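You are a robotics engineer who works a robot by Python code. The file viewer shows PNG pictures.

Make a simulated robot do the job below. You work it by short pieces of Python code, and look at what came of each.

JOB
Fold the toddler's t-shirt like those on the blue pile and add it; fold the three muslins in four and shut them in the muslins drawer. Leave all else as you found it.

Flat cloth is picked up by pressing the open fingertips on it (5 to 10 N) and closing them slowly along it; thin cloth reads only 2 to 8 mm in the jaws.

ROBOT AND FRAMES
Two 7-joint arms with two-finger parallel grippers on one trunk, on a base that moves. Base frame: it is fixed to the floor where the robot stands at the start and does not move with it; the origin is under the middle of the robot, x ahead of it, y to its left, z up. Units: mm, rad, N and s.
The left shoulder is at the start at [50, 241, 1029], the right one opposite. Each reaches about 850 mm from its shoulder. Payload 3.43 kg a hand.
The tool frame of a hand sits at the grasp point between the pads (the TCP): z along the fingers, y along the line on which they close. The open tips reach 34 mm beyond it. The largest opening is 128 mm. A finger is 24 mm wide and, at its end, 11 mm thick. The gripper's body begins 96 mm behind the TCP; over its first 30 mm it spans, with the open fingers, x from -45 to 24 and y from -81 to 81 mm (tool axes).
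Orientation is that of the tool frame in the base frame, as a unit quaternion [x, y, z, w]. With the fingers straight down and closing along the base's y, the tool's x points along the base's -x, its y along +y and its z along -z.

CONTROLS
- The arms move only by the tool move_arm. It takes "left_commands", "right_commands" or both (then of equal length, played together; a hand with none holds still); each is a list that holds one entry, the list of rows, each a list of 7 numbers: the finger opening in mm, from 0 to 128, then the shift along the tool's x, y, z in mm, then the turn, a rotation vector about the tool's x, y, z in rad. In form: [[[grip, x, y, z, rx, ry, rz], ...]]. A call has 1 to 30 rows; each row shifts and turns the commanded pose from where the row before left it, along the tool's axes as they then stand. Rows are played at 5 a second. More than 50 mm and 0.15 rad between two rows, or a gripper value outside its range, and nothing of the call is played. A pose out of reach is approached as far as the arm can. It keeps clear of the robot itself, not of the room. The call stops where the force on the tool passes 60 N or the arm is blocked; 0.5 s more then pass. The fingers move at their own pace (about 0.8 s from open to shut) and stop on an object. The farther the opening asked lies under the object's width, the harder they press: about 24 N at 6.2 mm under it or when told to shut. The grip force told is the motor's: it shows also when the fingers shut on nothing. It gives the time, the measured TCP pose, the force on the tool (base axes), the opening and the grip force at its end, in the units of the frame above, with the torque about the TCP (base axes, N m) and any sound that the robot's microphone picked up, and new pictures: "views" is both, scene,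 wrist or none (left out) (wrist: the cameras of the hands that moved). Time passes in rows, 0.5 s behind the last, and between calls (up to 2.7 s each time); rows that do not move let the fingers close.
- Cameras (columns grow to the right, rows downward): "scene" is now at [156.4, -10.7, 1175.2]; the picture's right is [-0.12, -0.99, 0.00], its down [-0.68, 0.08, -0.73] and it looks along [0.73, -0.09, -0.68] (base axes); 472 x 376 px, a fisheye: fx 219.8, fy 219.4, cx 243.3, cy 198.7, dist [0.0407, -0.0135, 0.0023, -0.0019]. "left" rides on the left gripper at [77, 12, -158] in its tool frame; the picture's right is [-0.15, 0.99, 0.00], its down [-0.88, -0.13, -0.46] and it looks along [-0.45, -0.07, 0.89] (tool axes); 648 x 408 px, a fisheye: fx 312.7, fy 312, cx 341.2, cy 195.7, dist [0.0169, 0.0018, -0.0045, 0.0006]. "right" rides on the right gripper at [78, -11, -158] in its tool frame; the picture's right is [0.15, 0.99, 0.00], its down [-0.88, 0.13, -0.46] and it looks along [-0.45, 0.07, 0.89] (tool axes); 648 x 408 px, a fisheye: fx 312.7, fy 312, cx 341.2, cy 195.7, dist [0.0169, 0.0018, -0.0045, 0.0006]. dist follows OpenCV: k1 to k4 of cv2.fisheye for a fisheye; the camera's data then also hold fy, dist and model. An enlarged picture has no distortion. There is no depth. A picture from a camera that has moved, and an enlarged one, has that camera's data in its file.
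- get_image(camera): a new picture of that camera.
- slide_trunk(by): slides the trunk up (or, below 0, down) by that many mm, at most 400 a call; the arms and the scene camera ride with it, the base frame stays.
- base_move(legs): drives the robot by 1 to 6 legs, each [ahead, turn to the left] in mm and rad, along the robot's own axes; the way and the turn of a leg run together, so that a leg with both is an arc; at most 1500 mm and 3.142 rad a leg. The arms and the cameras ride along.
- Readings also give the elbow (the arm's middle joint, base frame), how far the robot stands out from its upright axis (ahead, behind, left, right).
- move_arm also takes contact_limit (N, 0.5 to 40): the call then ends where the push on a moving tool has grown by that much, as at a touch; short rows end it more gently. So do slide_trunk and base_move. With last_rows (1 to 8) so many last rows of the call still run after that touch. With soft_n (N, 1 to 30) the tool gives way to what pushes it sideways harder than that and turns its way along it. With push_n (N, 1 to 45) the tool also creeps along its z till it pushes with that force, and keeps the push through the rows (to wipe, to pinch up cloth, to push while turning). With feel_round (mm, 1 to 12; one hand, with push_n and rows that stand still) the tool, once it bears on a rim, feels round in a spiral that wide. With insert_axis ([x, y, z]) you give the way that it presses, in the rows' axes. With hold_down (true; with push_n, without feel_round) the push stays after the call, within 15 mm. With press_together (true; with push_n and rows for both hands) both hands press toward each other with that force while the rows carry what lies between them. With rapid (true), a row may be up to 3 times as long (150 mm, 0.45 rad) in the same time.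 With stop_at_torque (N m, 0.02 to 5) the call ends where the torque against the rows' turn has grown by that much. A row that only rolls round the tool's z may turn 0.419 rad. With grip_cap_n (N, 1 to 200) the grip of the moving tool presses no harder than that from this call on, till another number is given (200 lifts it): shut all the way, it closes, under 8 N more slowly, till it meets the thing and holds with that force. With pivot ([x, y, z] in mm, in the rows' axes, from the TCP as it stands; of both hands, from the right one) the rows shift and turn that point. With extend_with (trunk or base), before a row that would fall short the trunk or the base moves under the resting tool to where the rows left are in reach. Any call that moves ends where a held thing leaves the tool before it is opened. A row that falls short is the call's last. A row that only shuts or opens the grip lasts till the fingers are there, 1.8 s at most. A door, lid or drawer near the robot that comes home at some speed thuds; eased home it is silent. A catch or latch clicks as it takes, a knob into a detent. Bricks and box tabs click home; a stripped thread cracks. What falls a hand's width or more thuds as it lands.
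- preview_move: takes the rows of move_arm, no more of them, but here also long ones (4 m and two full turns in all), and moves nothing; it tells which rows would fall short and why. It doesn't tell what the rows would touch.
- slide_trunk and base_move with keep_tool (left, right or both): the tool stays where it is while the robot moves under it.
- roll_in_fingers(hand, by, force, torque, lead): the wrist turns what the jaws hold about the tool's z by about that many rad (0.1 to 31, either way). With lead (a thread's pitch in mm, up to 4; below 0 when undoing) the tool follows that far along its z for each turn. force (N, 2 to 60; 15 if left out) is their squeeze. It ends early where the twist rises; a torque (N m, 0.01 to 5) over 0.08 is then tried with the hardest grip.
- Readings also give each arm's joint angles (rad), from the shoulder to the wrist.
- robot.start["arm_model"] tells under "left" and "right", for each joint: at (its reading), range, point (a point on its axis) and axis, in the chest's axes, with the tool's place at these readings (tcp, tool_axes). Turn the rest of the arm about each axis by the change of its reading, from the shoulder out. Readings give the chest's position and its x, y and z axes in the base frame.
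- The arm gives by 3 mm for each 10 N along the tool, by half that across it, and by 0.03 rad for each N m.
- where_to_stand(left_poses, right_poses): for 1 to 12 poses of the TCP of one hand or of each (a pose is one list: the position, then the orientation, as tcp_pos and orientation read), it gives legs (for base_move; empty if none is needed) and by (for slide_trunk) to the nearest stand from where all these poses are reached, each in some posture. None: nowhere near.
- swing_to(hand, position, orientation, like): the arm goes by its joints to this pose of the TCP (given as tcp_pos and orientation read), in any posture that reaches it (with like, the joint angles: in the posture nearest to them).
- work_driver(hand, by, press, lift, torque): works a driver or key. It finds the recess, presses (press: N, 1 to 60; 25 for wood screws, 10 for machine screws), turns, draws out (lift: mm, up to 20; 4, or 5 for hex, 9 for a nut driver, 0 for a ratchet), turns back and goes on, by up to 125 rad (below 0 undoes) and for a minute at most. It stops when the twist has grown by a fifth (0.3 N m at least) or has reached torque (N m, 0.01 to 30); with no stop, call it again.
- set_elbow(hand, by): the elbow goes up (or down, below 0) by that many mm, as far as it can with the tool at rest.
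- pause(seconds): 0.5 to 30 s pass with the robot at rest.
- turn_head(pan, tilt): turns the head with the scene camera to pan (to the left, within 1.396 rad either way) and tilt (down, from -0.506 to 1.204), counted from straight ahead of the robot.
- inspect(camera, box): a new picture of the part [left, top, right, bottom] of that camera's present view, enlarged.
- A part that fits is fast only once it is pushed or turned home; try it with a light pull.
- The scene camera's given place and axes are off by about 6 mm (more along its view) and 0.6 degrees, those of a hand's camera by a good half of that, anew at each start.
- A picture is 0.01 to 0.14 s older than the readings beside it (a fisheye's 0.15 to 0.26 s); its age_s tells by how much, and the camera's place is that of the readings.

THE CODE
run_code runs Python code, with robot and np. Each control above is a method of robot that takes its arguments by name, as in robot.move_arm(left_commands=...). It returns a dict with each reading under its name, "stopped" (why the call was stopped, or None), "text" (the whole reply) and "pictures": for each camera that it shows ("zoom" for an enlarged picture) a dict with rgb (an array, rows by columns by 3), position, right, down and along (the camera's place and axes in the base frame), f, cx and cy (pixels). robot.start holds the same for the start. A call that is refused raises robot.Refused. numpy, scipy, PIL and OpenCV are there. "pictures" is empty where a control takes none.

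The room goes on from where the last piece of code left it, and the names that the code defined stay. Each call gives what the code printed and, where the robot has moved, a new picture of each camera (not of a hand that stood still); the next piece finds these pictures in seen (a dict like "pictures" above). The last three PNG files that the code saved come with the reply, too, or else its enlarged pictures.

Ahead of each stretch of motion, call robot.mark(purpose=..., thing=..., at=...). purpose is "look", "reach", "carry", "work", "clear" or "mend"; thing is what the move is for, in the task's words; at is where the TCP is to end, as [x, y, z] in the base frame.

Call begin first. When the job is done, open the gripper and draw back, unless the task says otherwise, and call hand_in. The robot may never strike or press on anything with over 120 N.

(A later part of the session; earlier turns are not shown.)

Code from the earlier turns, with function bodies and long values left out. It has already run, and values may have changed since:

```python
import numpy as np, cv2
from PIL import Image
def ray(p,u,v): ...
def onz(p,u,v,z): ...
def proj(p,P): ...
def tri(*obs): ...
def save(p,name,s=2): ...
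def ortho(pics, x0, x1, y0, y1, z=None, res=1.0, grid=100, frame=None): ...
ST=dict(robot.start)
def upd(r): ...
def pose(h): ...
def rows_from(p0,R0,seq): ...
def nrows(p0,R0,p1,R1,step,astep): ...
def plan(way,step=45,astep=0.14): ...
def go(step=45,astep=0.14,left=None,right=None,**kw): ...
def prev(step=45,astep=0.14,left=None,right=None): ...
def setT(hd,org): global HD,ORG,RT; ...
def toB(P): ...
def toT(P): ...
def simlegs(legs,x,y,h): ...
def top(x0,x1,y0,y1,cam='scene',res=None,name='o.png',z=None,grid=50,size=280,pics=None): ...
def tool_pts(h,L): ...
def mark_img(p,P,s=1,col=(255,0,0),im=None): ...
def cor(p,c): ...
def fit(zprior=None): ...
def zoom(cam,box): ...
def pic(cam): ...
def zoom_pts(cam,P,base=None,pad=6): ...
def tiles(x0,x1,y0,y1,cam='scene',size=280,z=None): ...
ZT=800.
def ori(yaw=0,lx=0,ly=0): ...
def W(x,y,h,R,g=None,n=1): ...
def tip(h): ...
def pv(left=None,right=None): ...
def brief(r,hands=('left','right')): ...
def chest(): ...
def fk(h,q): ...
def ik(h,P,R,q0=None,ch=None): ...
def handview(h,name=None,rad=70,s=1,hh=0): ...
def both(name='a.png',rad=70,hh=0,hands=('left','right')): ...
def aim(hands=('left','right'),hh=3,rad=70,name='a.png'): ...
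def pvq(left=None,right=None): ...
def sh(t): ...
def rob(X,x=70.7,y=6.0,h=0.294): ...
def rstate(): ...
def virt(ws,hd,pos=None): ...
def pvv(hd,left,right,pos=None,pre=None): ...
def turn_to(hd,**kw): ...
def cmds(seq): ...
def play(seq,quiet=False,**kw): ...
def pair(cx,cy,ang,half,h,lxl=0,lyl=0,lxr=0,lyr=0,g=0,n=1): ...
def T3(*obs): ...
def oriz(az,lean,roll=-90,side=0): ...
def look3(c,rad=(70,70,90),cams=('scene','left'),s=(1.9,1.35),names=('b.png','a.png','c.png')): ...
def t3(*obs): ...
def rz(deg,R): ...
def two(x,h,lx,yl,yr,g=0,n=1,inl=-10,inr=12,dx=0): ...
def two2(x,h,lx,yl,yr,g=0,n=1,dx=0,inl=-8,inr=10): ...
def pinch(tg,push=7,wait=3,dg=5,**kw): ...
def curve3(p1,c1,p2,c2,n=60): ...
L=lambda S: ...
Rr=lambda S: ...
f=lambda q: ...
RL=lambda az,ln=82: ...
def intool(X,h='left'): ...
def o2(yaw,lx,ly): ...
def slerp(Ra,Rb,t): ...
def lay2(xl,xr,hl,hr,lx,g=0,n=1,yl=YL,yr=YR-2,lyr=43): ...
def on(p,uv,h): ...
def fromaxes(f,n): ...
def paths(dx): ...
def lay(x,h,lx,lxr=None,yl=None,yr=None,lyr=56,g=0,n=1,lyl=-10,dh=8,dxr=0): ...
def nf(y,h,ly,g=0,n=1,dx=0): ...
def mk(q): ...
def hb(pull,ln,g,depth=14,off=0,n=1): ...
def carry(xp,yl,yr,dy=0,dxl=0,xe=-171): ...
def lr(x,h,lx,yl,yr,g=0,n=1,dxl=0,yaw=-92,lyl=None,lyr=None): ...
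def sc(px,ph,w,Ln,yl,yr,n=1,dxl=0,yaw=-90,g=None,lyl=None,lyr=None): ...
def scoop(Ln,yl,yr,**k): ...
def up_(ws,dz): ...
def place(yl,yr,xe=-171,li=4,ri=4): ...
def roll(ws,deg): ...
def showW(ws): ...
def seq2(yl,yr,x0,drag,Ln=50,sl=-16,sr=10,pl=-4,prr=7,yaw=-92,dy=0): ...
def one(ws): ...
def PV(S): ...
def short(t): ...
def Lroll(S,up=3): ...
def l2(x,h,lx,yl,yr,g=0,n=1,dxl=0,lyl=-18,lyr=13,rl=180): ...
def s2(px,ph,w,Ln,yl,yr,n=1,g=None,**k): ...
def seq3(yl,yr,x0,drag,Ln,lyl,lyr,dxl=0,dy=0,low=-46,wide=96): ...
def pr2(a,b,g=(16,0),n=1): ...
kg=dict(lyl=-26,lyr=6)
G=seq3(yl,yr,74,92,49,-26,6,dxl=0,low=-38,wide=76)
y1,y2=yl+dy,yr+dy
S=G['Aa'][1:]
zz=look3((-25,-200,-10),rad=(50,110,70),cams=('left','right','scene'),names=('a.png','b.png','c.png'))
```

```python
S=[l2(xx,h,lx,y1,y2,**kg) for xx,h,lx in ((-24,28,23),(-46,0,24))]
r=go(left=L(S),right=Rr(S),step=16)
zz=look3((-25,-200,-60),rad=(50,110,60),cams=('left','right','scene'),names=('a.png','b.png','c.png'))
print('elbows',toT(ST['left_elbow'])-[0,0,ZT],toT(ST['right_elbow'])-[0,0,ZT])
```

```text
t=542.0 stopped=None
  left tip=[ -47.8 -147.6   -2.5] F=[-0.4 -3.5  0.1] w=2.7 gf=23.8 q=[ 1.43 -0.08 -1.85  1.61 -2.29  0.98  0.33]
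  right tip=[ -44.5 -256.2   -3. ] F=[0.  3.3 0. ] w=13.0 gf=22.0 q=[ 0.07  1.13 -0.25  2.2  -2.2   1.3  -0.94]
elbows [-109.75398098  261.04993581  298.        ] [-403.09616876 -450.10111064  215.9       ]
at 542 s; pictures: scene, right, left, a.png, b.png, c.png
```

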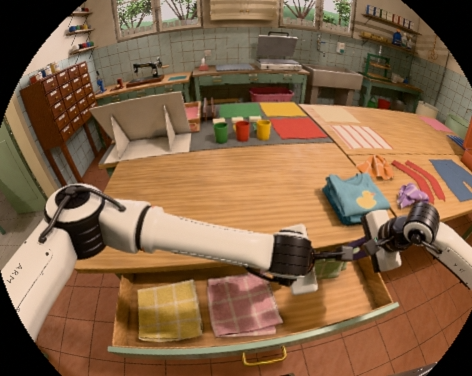

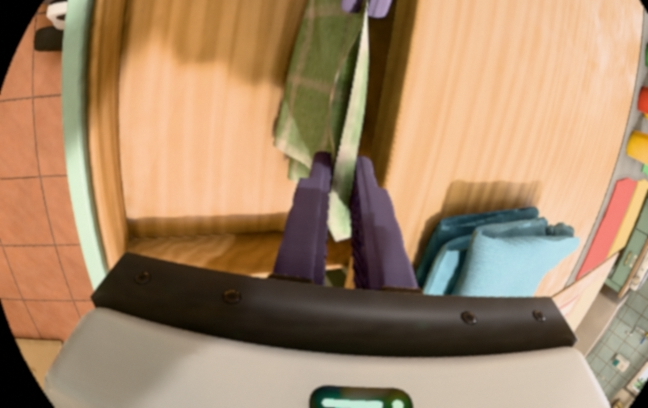

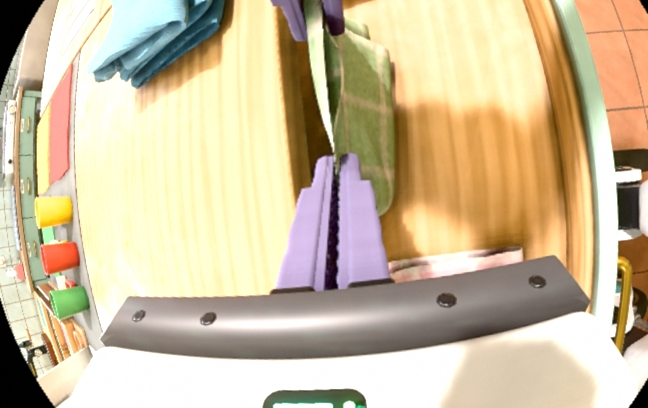

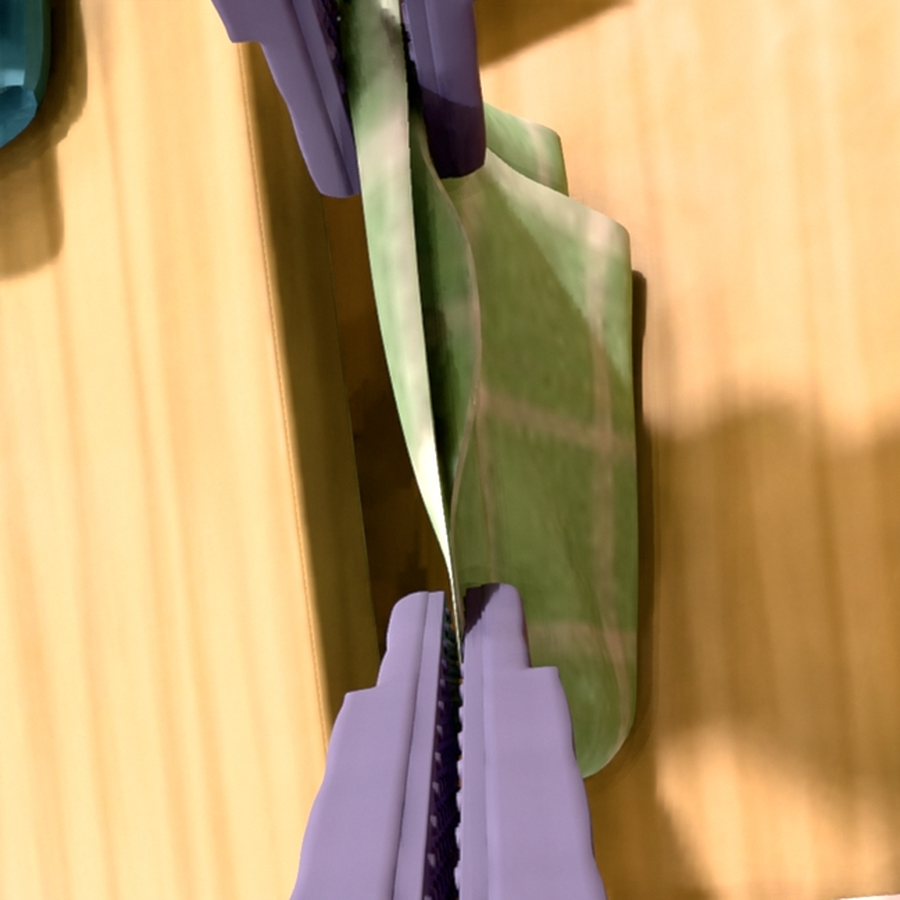

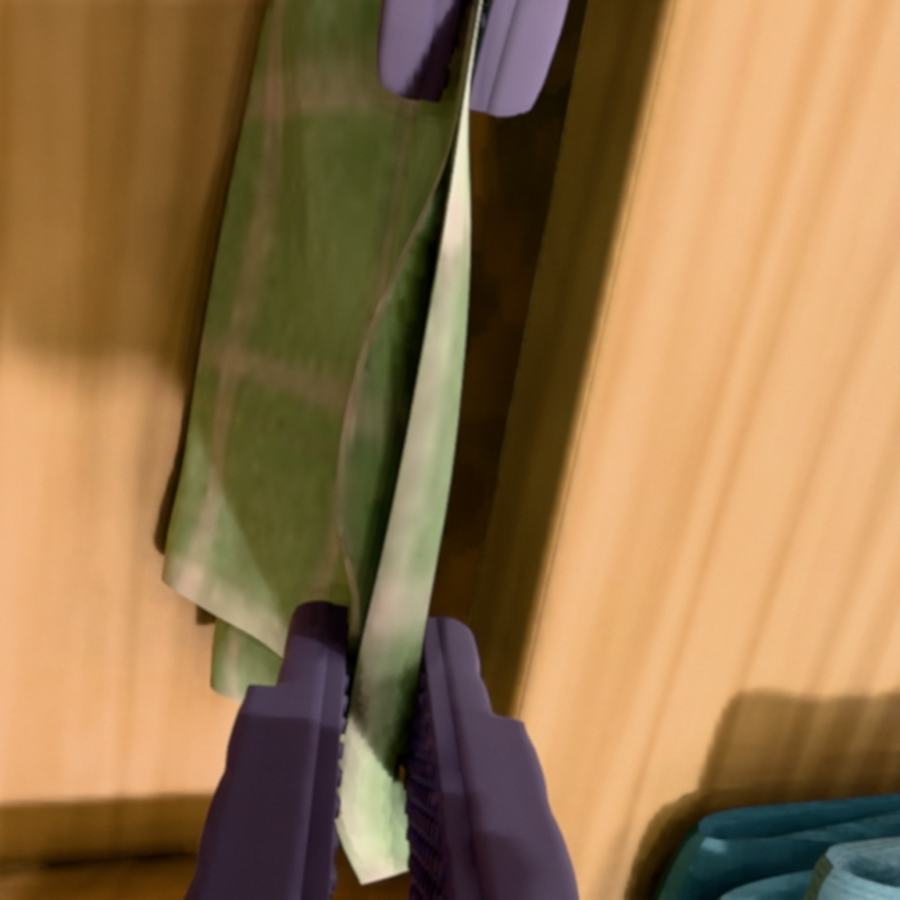

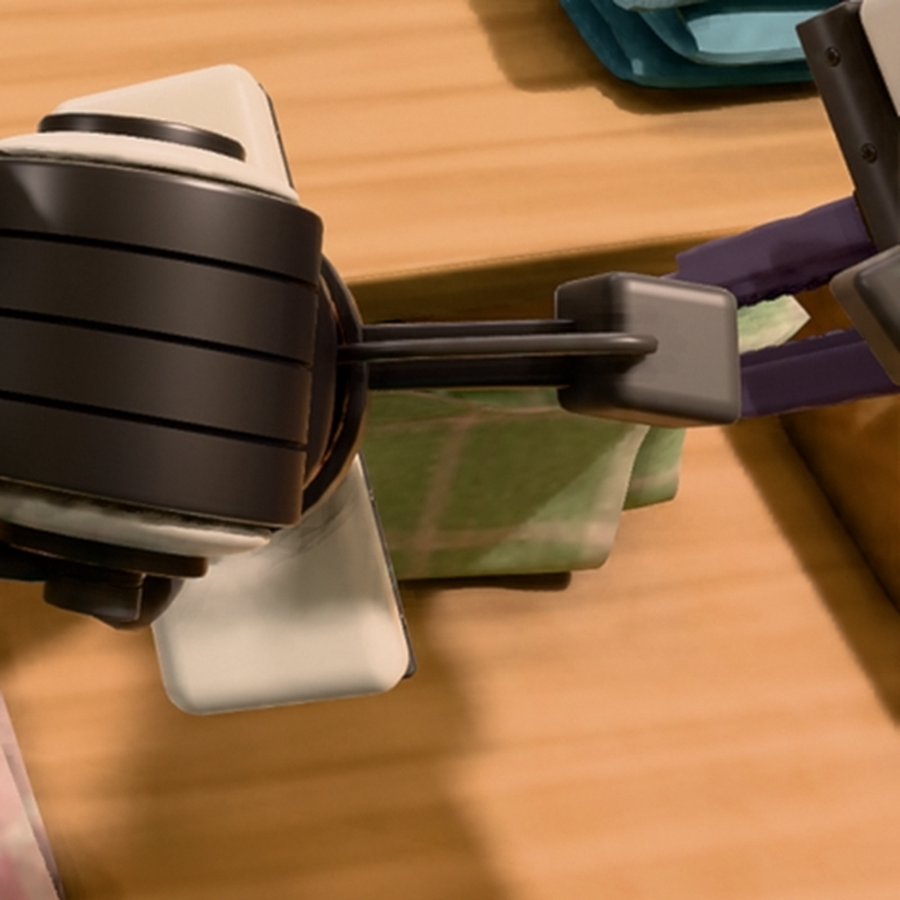

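```python
y1,y2=-148,-255
S=[l2(xx,h,lx,y1,y2,**kg) for xx,h,lx in ((-84,-36,24),(-114,-72,23),(-132,-97,22))]
r=go(left=L(S),right=Rr(S),step=18)
both(rad=150,hh=-112,name='a.png');
top(-240,60,-380,-40,name='b.png',z=ZT-113);
```

```text
t=544.4 stopped=None
  left tip=[-131.8 -145.6  -94.8] F=[-1.  -1.6  0.7] w=2.7 gf=24.2 q=[ 1.2  -0.16 -1.99  1.63 -2.57  1.03  0.55]
  right tip=[-133.8 -256.3  -93.3] F=[ 0.9  1.1 -0.1] w=12.9 gf=22.3 q=[-0.46  1.17 -0.15  2.26 -2.45  1.   -0.84]
at 544 s; pictures: scene, right, left, a.png, b.png
```

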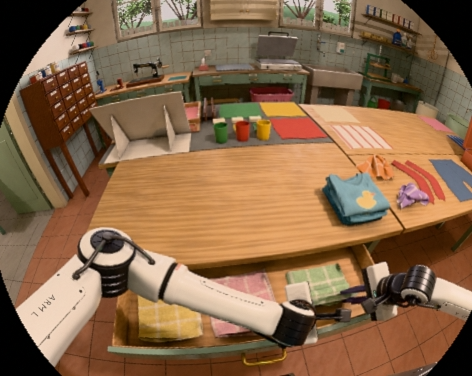

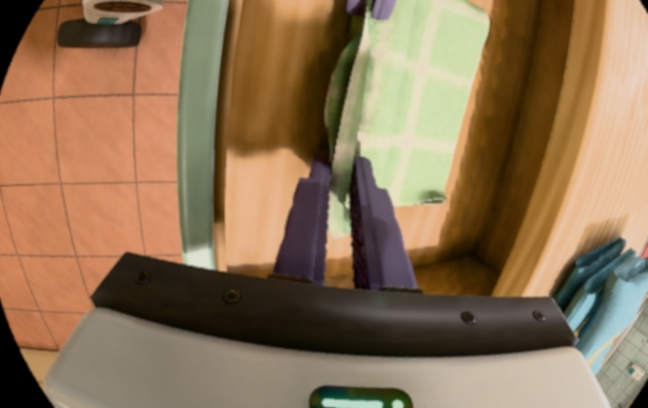

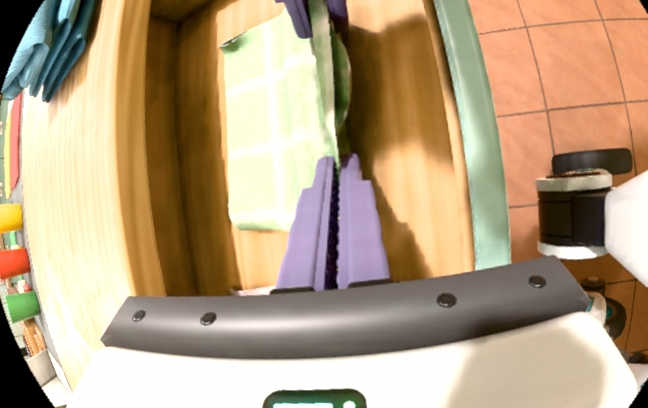

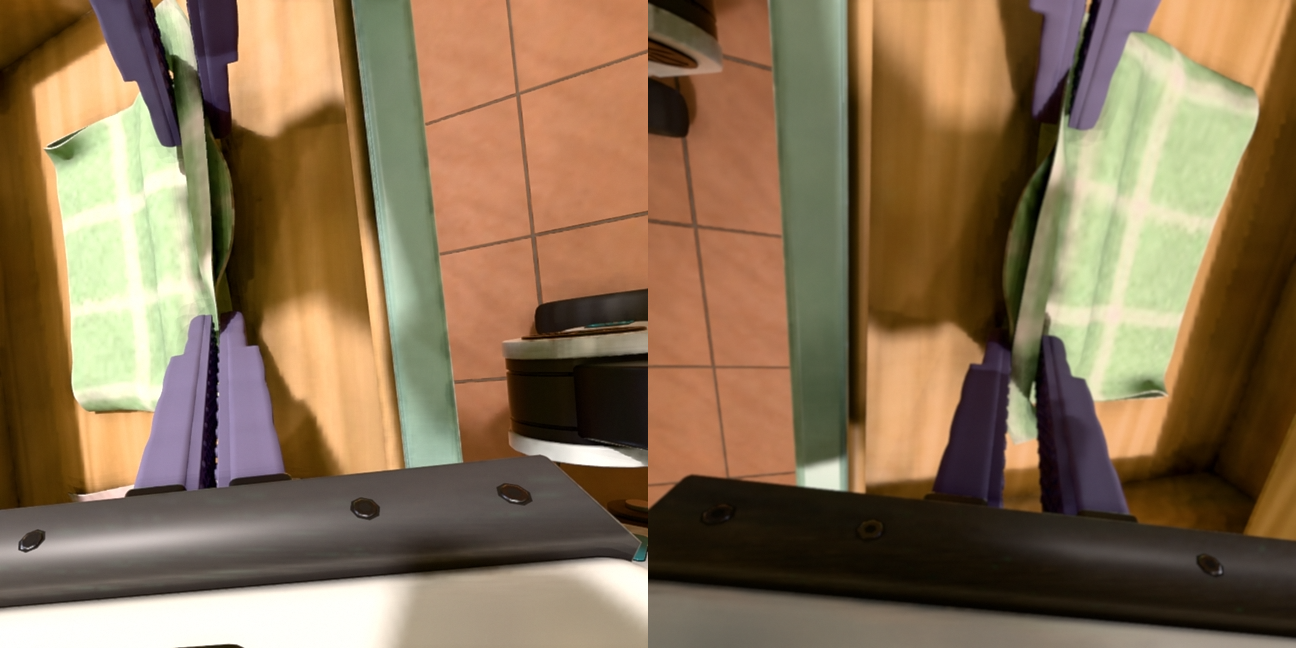

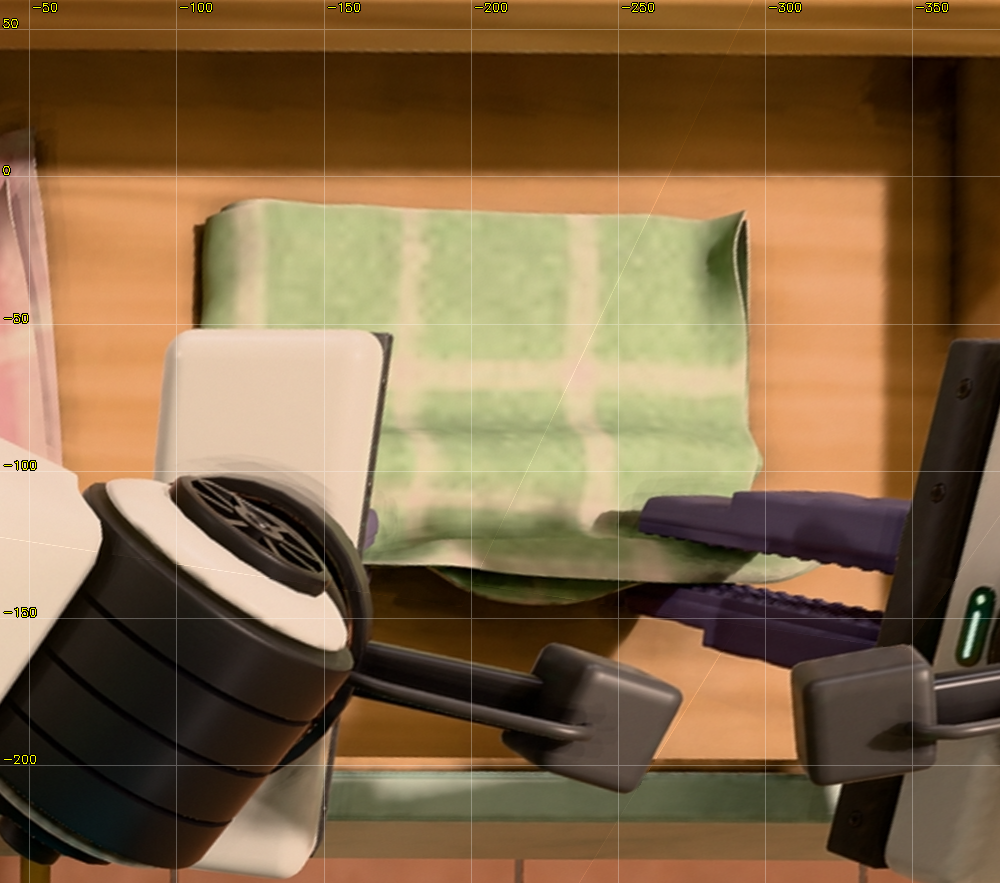

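```python
S=[l2(-134,-93,22,y1,y2,46,3,**kg),l2(-146,-66,16,y1,y2,46,2,**kg),l2(-150,-25,8,y1+8,y2+8,46,2,**kg)]
print(PV(S))
robot.mark(purpose='clear',thing='green muslin',at=[float(v) for v in S[-1][1][0]])
r=go(left=L(S),right=Rr(S),step=22)
both(rad=150,hh=-112,name='a.png');
top(-240,60,-380,-40,name='b.png',z=ZT-113);
```

```text
every row is in reach
t=546.3 stopped=None
  left tip=[-149.9 -139.9  -22.2] F=[-0.  -0.2  0.3] w=45.6 gf=0.0 q=[ 1.34 -0.06 -1.81  1.73 -2.13  1.    0.38]
  right tip=[-148.4 -245.1  -24.9] F=[-0.4  0.1 -0.2] w=45.9 gf=0.0 q=[-0.07  1.23 -0.21  2.31 -2.02  1.42 -0.85]
at 546 s; pictures: scene, right, left, a.png, b.png
```

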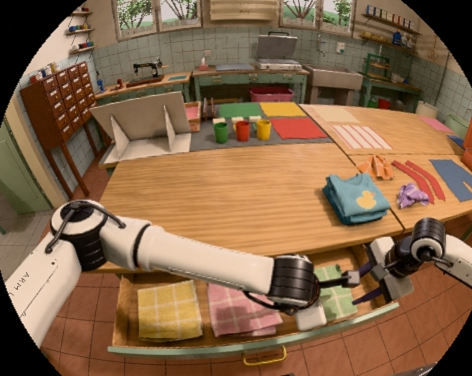

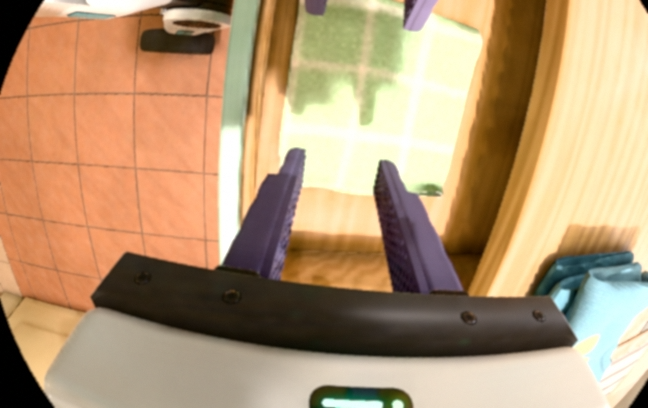

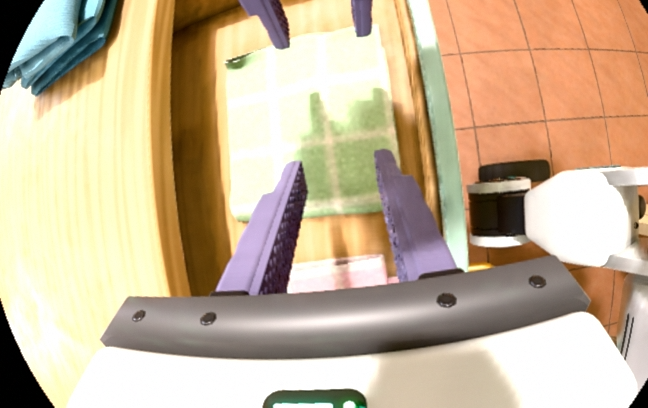

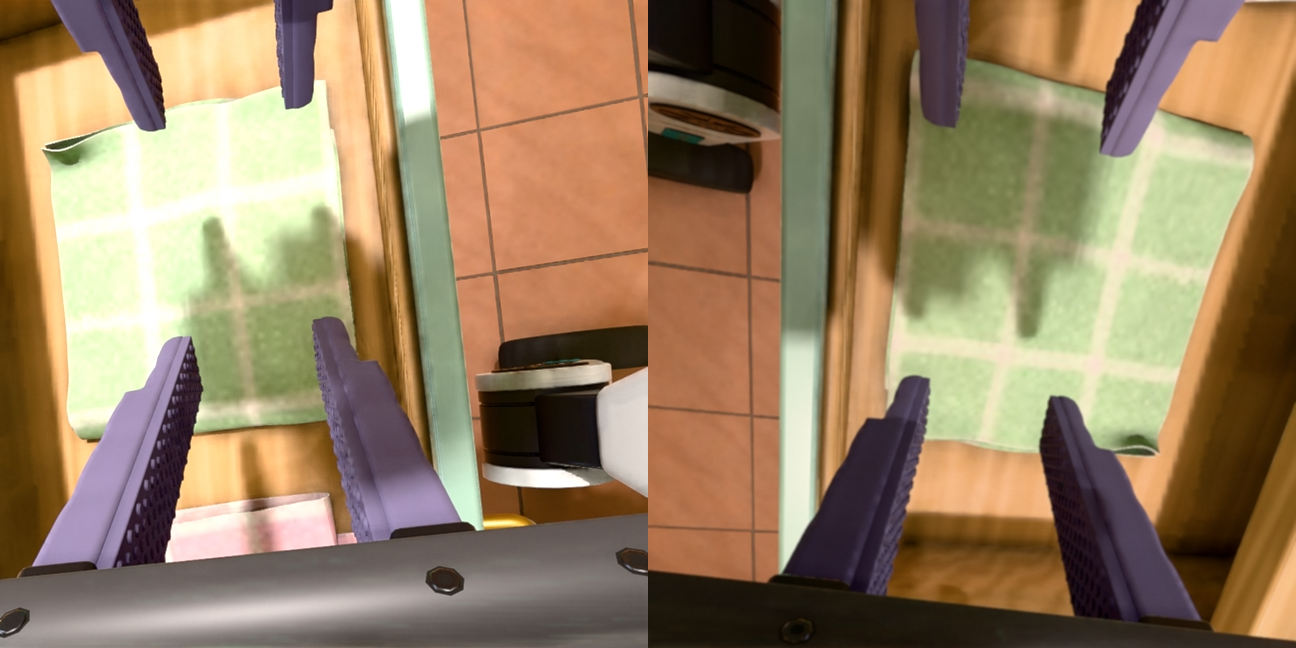

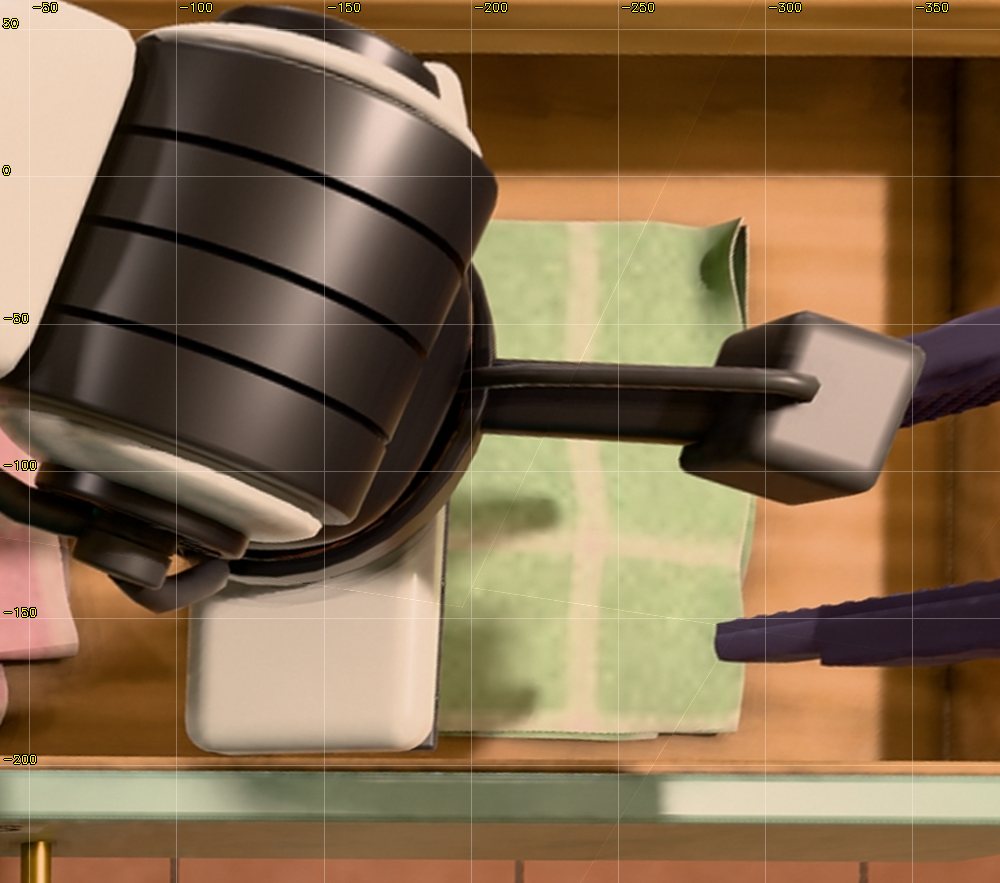

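```python
def rw(x,y,h,lx,ly,g=0,n=1): return W(x,y,h,o2(-90,lx,ly),g,n)
def lw(x,y,h,lx,ly,g=0,n=1): return roll([W(x,y,h,o2(-90,lx,ly),g,n)],180)[0]
def pushw(xp,hc,Ln,y=-100,ly=10,n=1):
    a=np.radians(Ln); return rw(xp-11*np.cos(a),y,hc-11*np.sin(a),Ln,ly,0,n)
R1=[rw(-148,-170,-30,4,10,20),rw(-142,-75,-62,1,18,0),rw(-140,-45,-90,0,20,0)]
L1=[lw(-140,-10,30,6,-22,46),lw(-130,170,80,5,-14,46),lw(-125,250,100,5,-10,46)]
R2=[rw(-140,-45,-108,0,20,0,2),rw(-140,-45,-108,0,20,0,3),rw(-168,-41,-108,0,20,0,5)]
R3=[rw(-168,-43,-80,0,19),rw(-182,-65,-14,-4,14),rw(-240,-92,-10,-6,10),pushw(-236,-58,-2)]
R4=[pushw(-226,-58,0),pushw(-150,-64,10),pushw(-80,-72,24),pushw(-16,-78,33),pushw(9,-78,33)]
Rs=R1+R2+R3+R4; Ls=L1+[L1[-1]]*(len(Rs)-3)
print(sh(pvq(left=one(Ls),right=one(Rs))))
```

```text
every row is in reach
at 546 s; pictures: scene
```

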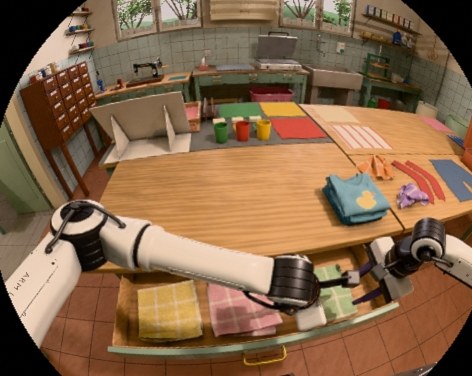

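```python
robot.mark(purpose='mend',thing='pink muslin',at=[float(v) for v in R2[-1][0]])
r=go(left=L1,right=R1,step=40)
aim(hands=('right',),hh=-112,rad=70)
top(-230,60,-380,380,name='b.png',z=ZT-113);
```

```text
t=549.2 stopped=None
  left tip=[-121.8  252.5   96.2] F=[ 0.2 -0.   0.2] w=45.6 gf=0.0 q=[ 1.79  1.12 -1.76  2.37 -1.53  1.31 -0.32]
  right tip=[-142.1  -47.6  -91.3] F=[ 0.2 -0.7  0.8] w=0.0 gf=19.3 q=[ 0.25  0.64 -0.67  2.08 -2.23  1.55 -0.73]
at 549 s; pictures: scene, right, left, a.png, b.png
```

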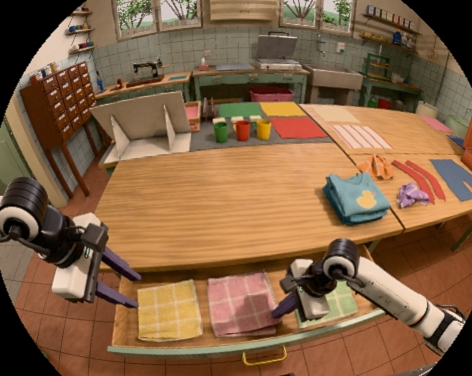

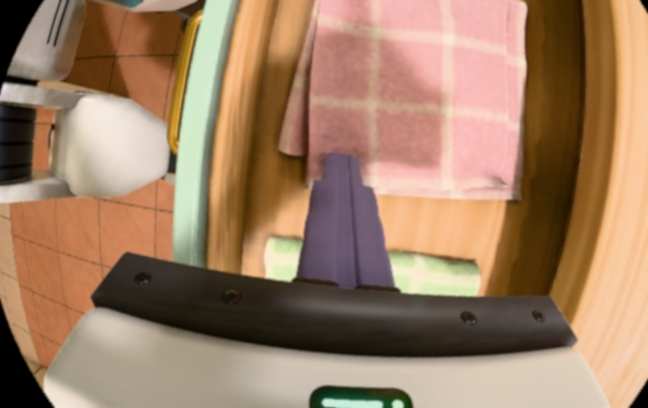

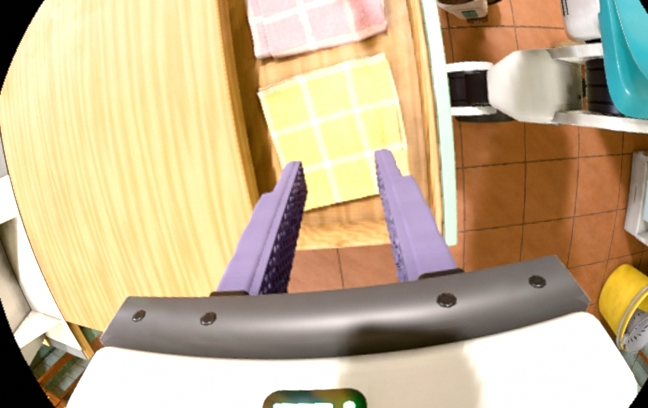

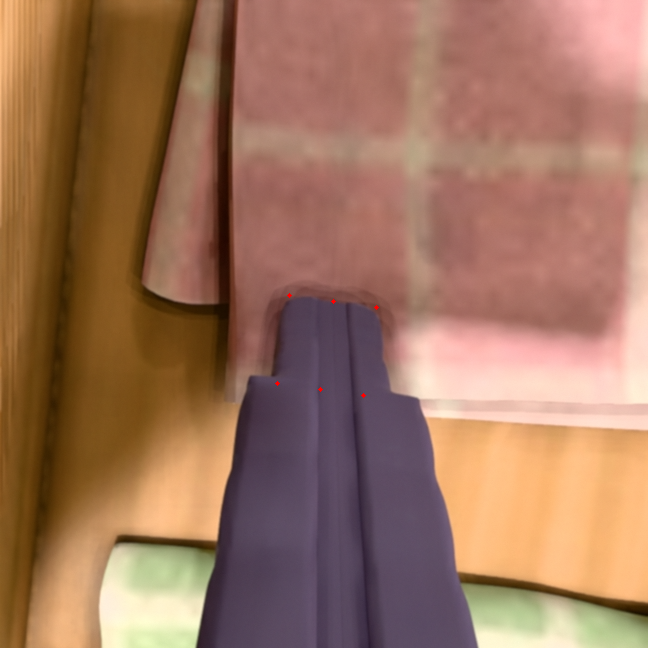

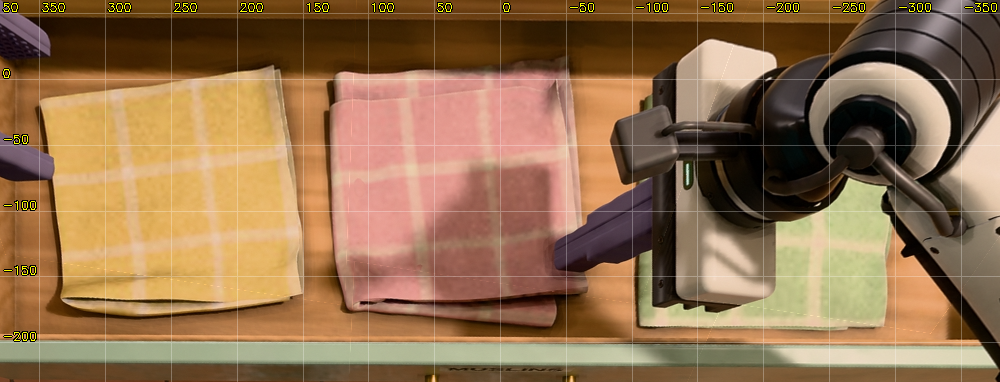

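```python
R2=[rw(-141,-46,-107,0,20,0,2),rw(-141,-46,-107,0,20,0,3),rw(-167,-43,-107,0,20,0,5)]
r=go(right=R2,step=22,push_n=3)
both(rad=120,hh=-112,name='a.png',hands=('right',));
top(-230,60,-140,180,name='b.png',z=ZT-113);
```

```text
t=551.6 stopped=None
  right tip=[-166.5  -39.2 -112.9] F=[0.8 0.1 3.6] w=0.0 gf=19.1 q=[ 0.18  0.65 -0.71  2.11 -2.3   1.49 -0.71]
at 552 s; pictures: scene, right, a.png, b.png
```

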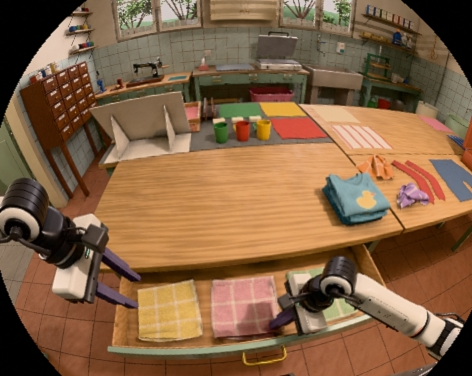

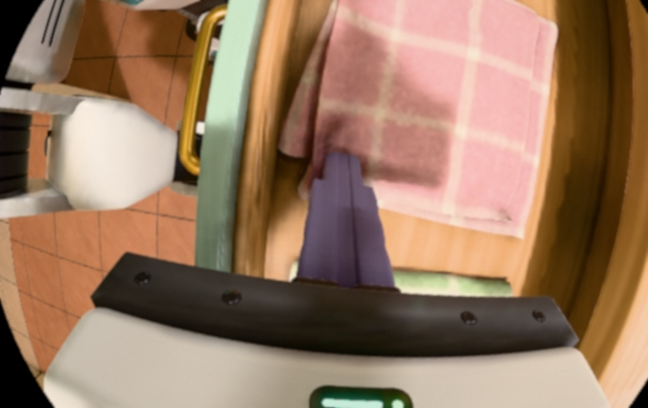

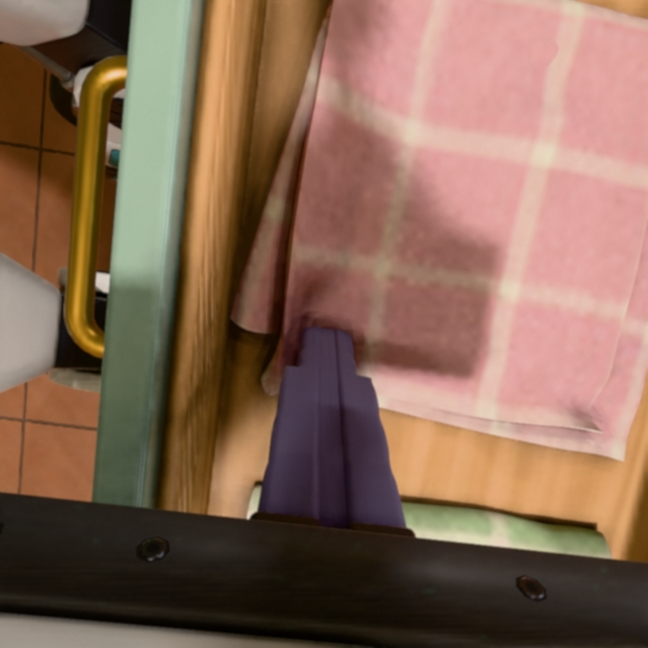

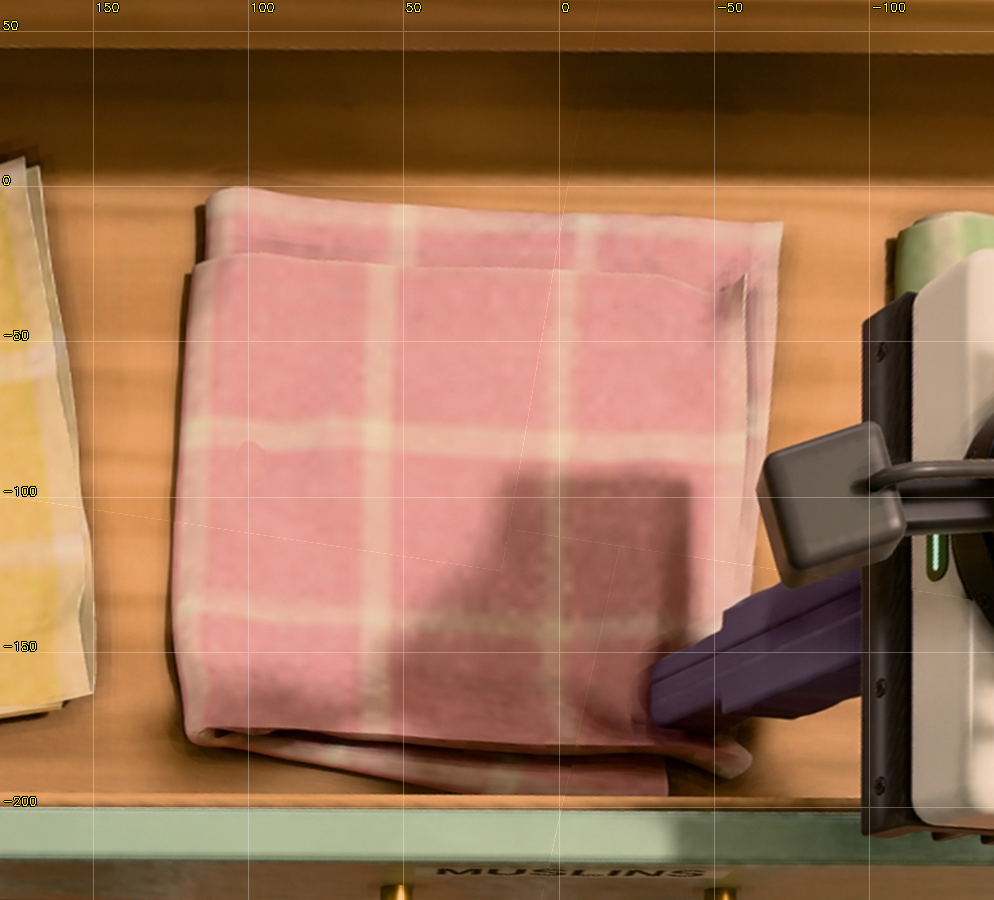

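```python
R3=[rw(-166,-42,-82,0,19),rw(-178,-62,-14,-4,14),rw(-236,-92,-8,-6,10),pushw(-238,-40,-4)]
robot.mark(purpose='reach',thing='muslins drawer',at=[float(v) for v in pushw(-228,-58,0)[0]])
r=go(right=R3,step=30)
both(rad=90,hh=-50,name='a.png',hands=('right',));
top(-230,60,-380,380,name='b.png',z=ZT-113);
top(0,280,-520,-240,name='c.png',z=ZT+55);
```

```text
t=553.9 stopped=None
  right tip=[-249.8 -101.   -36. ] F=[-0.7  0.1  0. ] w=0.0 gf=18.3 q=[ 0.38  0.98 -0.89  2.51 -2.11  1.64 -0.33]
at 554 s; pictures: scene, right, a.png, b.png, c.png
```

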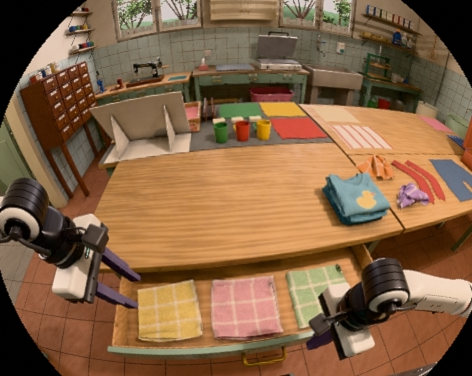

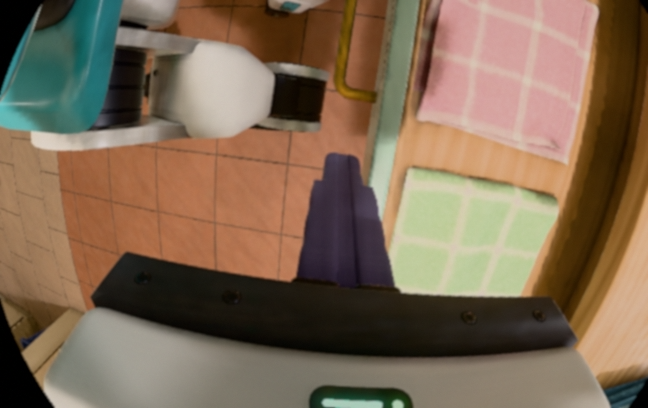

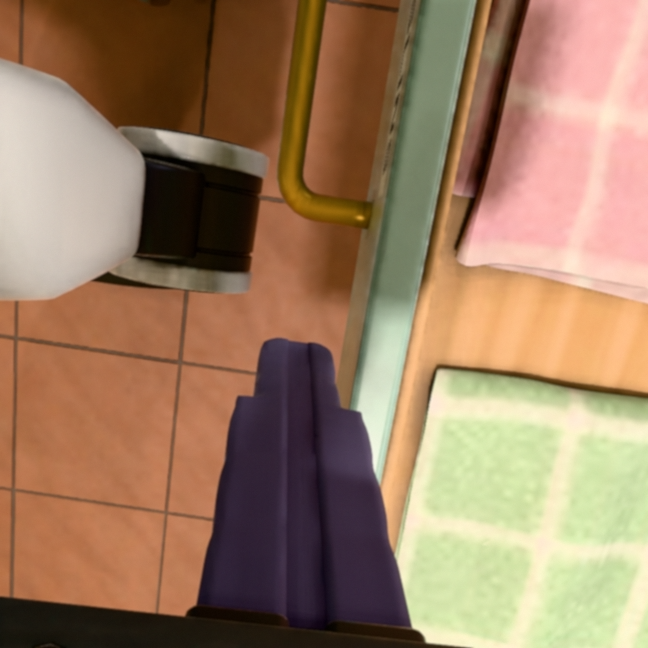

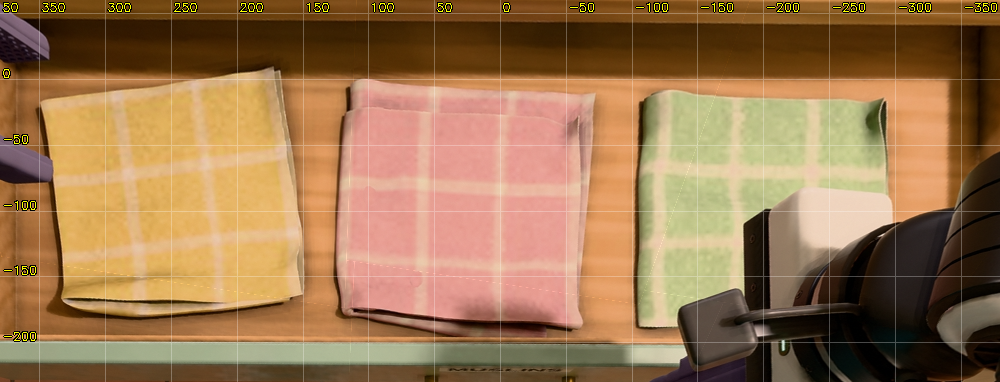

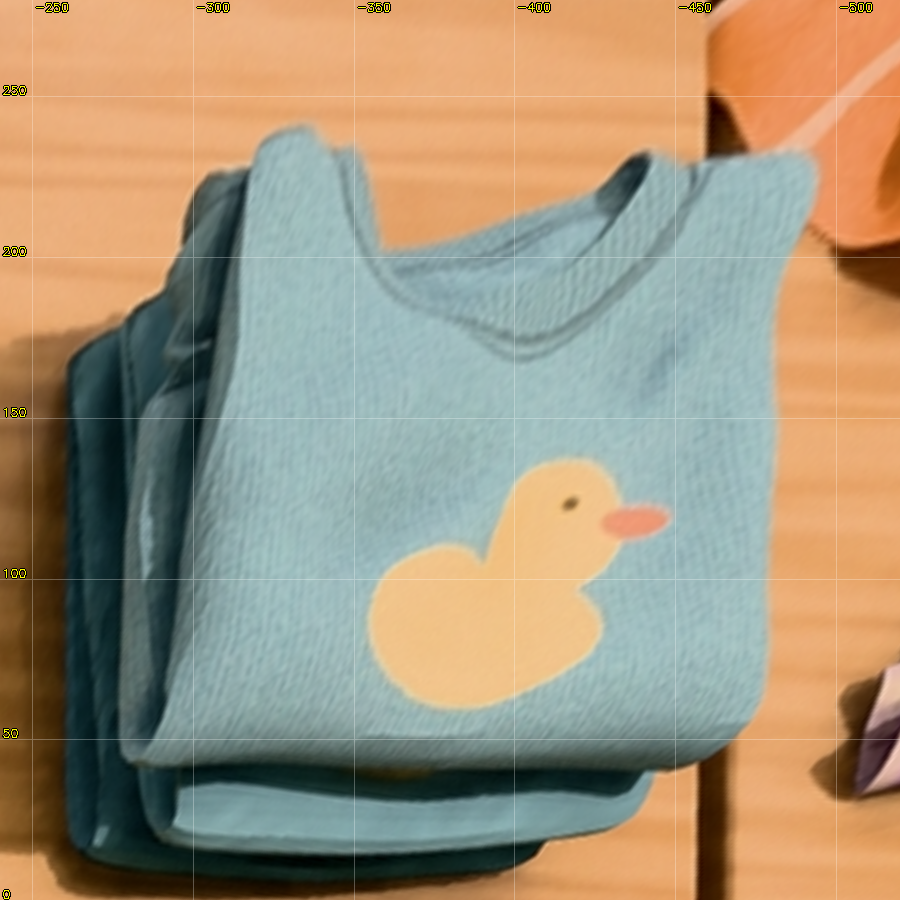

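```python
R4=[pushw(-230,-58,-1,n=2),pushw(-218,-58,1,n=2),pushw(-150,-64,11),pushw(-80,-72,25),pushw(-40,-76,31),pushw(-18,-78,33,n=3)]
robot.mark(purpose='work',thing='muslins drawer',at=[float(v) for v in pushw(7,-78,33)[0]])
r=go(right=R4,step=20)
print([l for l in r['text'].split('\n') if 'sound' in l.lower() or 'thud' in l.lower()])
both(rad=110,hh=-60,name='a.png',hands=('right',));
```

```text
t=557.6 stopped=None
  right tip=[ -25.8 -100.6  -83.8] F=[-4.9 -0.6  4.5] w=0.0 gf=18.6 q=[ 0.36  0.85 -0.96  2.13 -2.79  1.13 -0.53]
[]
at 558 s; pictures: scene, right, a.png
```

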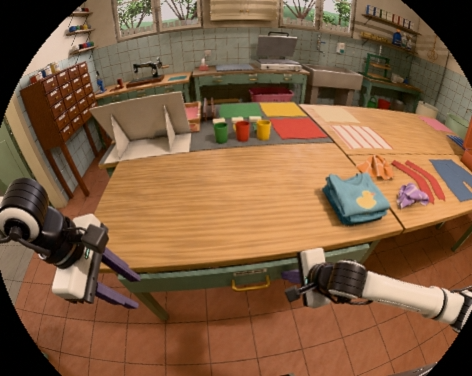

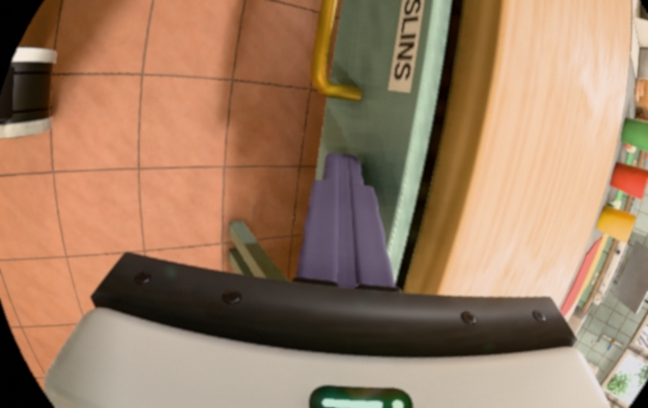

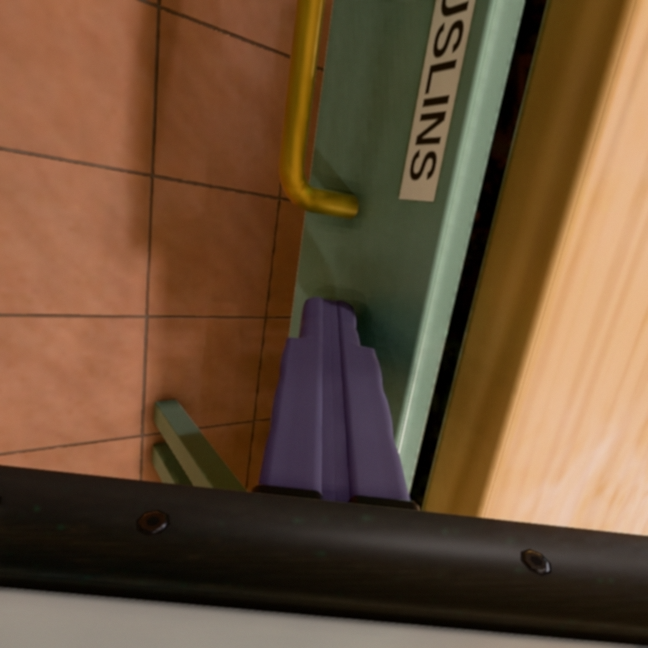

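```python
r=go(right=[pushw(14,-78,33)],step=3,contact_limit=8)
print(r['text'][-700:])
both(rad=110,hh=-60,name='a.png',hands=('right',));
```

```text
t=560.5 stopped=stopped in row 11 (right hand): the force on the tool changed by as much as was asked; the commanded pose now lies on the row's line, as far along as the tool got
  right tip=[ -4.4 -99.8 -83.8] F=[-3.8 -0.6  3.7] w=0.0 gf=18.7 q=[ 0.42  0.81 -0.96  2.06 -2.74  1.13 -0.57]
  heard: thud
.04]
right_grip_width: 0.0
right_grasp_force: 18.7
right_joint angles: [0.415, 0.81, -0.96, 2.059, -2.74, 1.134, -0.571]
right_elbow: [302.7, -183.3, 943.9]
right joints allow a turn about the tool's z of: [4.189, -3.491]
trunk travel left (down, up): [-321.0, 80.0]
robot x, y, heading: [308.0, 294.6, -0.323]
stands out: [479.0, 280.0, 572.0, 524.0]
chest position: [304.2, 296.1, 1149.3]
chest axes: [[0.9473, -0.3204, 0.0005], [0.3204, 0.9473, 0.0], [-0.0004, 0.0002, 1.0]]
head pan, tilt: [-0.122, 0.752]
heard: thud
stops so far: 1
stopped in row 11 (right hand): the force on the tool changed by as much as was asked; the commanded pose now lies on the row's line, as far along as the tool got
at 560 s; pictures: scene, right, a.png
```

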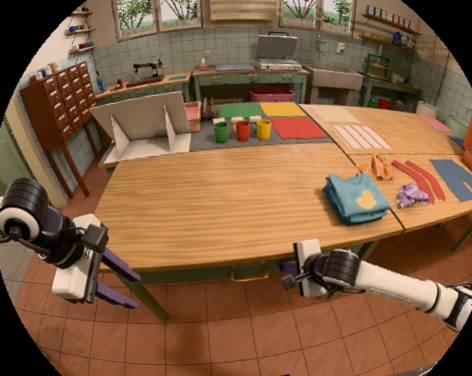

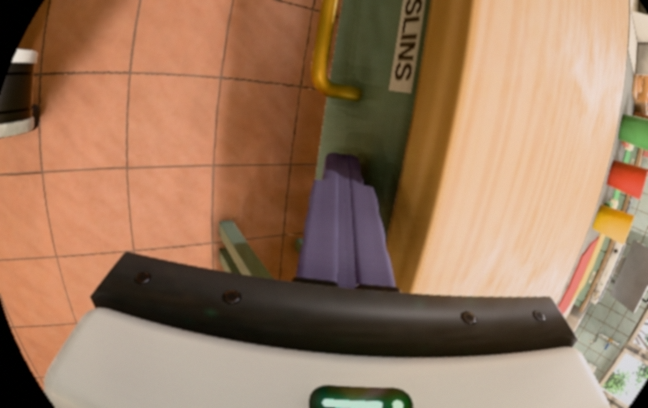

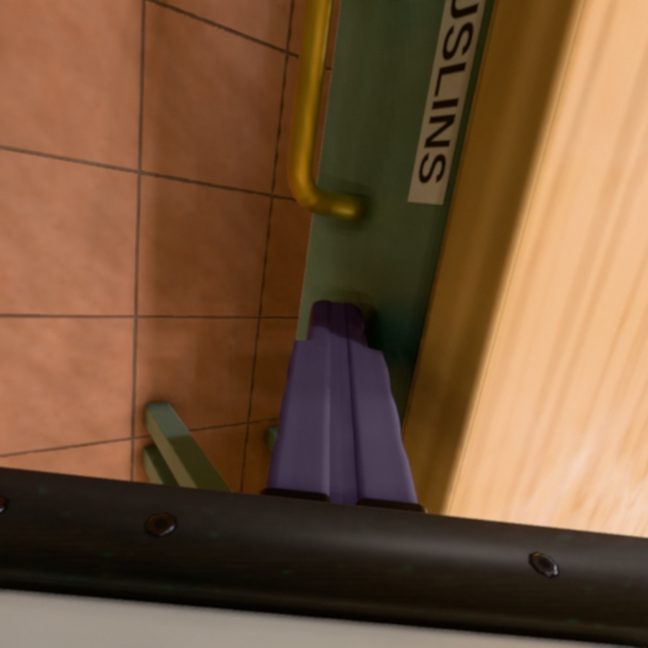

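```python
R5=[rw(-45,-102,-70,30,10,6),rw(-100,-115,0,18,10,30),rw(-125,-140,95,6,10,46)]
print(sh(pvq(right=R5)))
robot.mark(purpose='clear',thing='muslins drawer',at=[float(v) for v in R5[-1][0]])
r=go(right=R5,step=36)
zz=look3((-25,3,-89),rad=(30,75,35),cams=('scene','right'),names=('a.png','b.png'))
p=robot.get_image(camera='scene')['pictures']['scene']
Image.fromarray(p['rgb']).resize((1180,940),Image.LANCZOS).save('c.png')
```

```text
every row is in reach
t=562.5 stopped=None
  right tip=[-125.4 -138.6   93.4] F=[ 0.1 -0.5 -0.2] w=46.0 gf=0.1 q=[ 0.82  1.   -0.68  2.35 -1.71  1.78 -0.47]
at 562 s; pictures: scene, right, a.png, b.png, c.png
```

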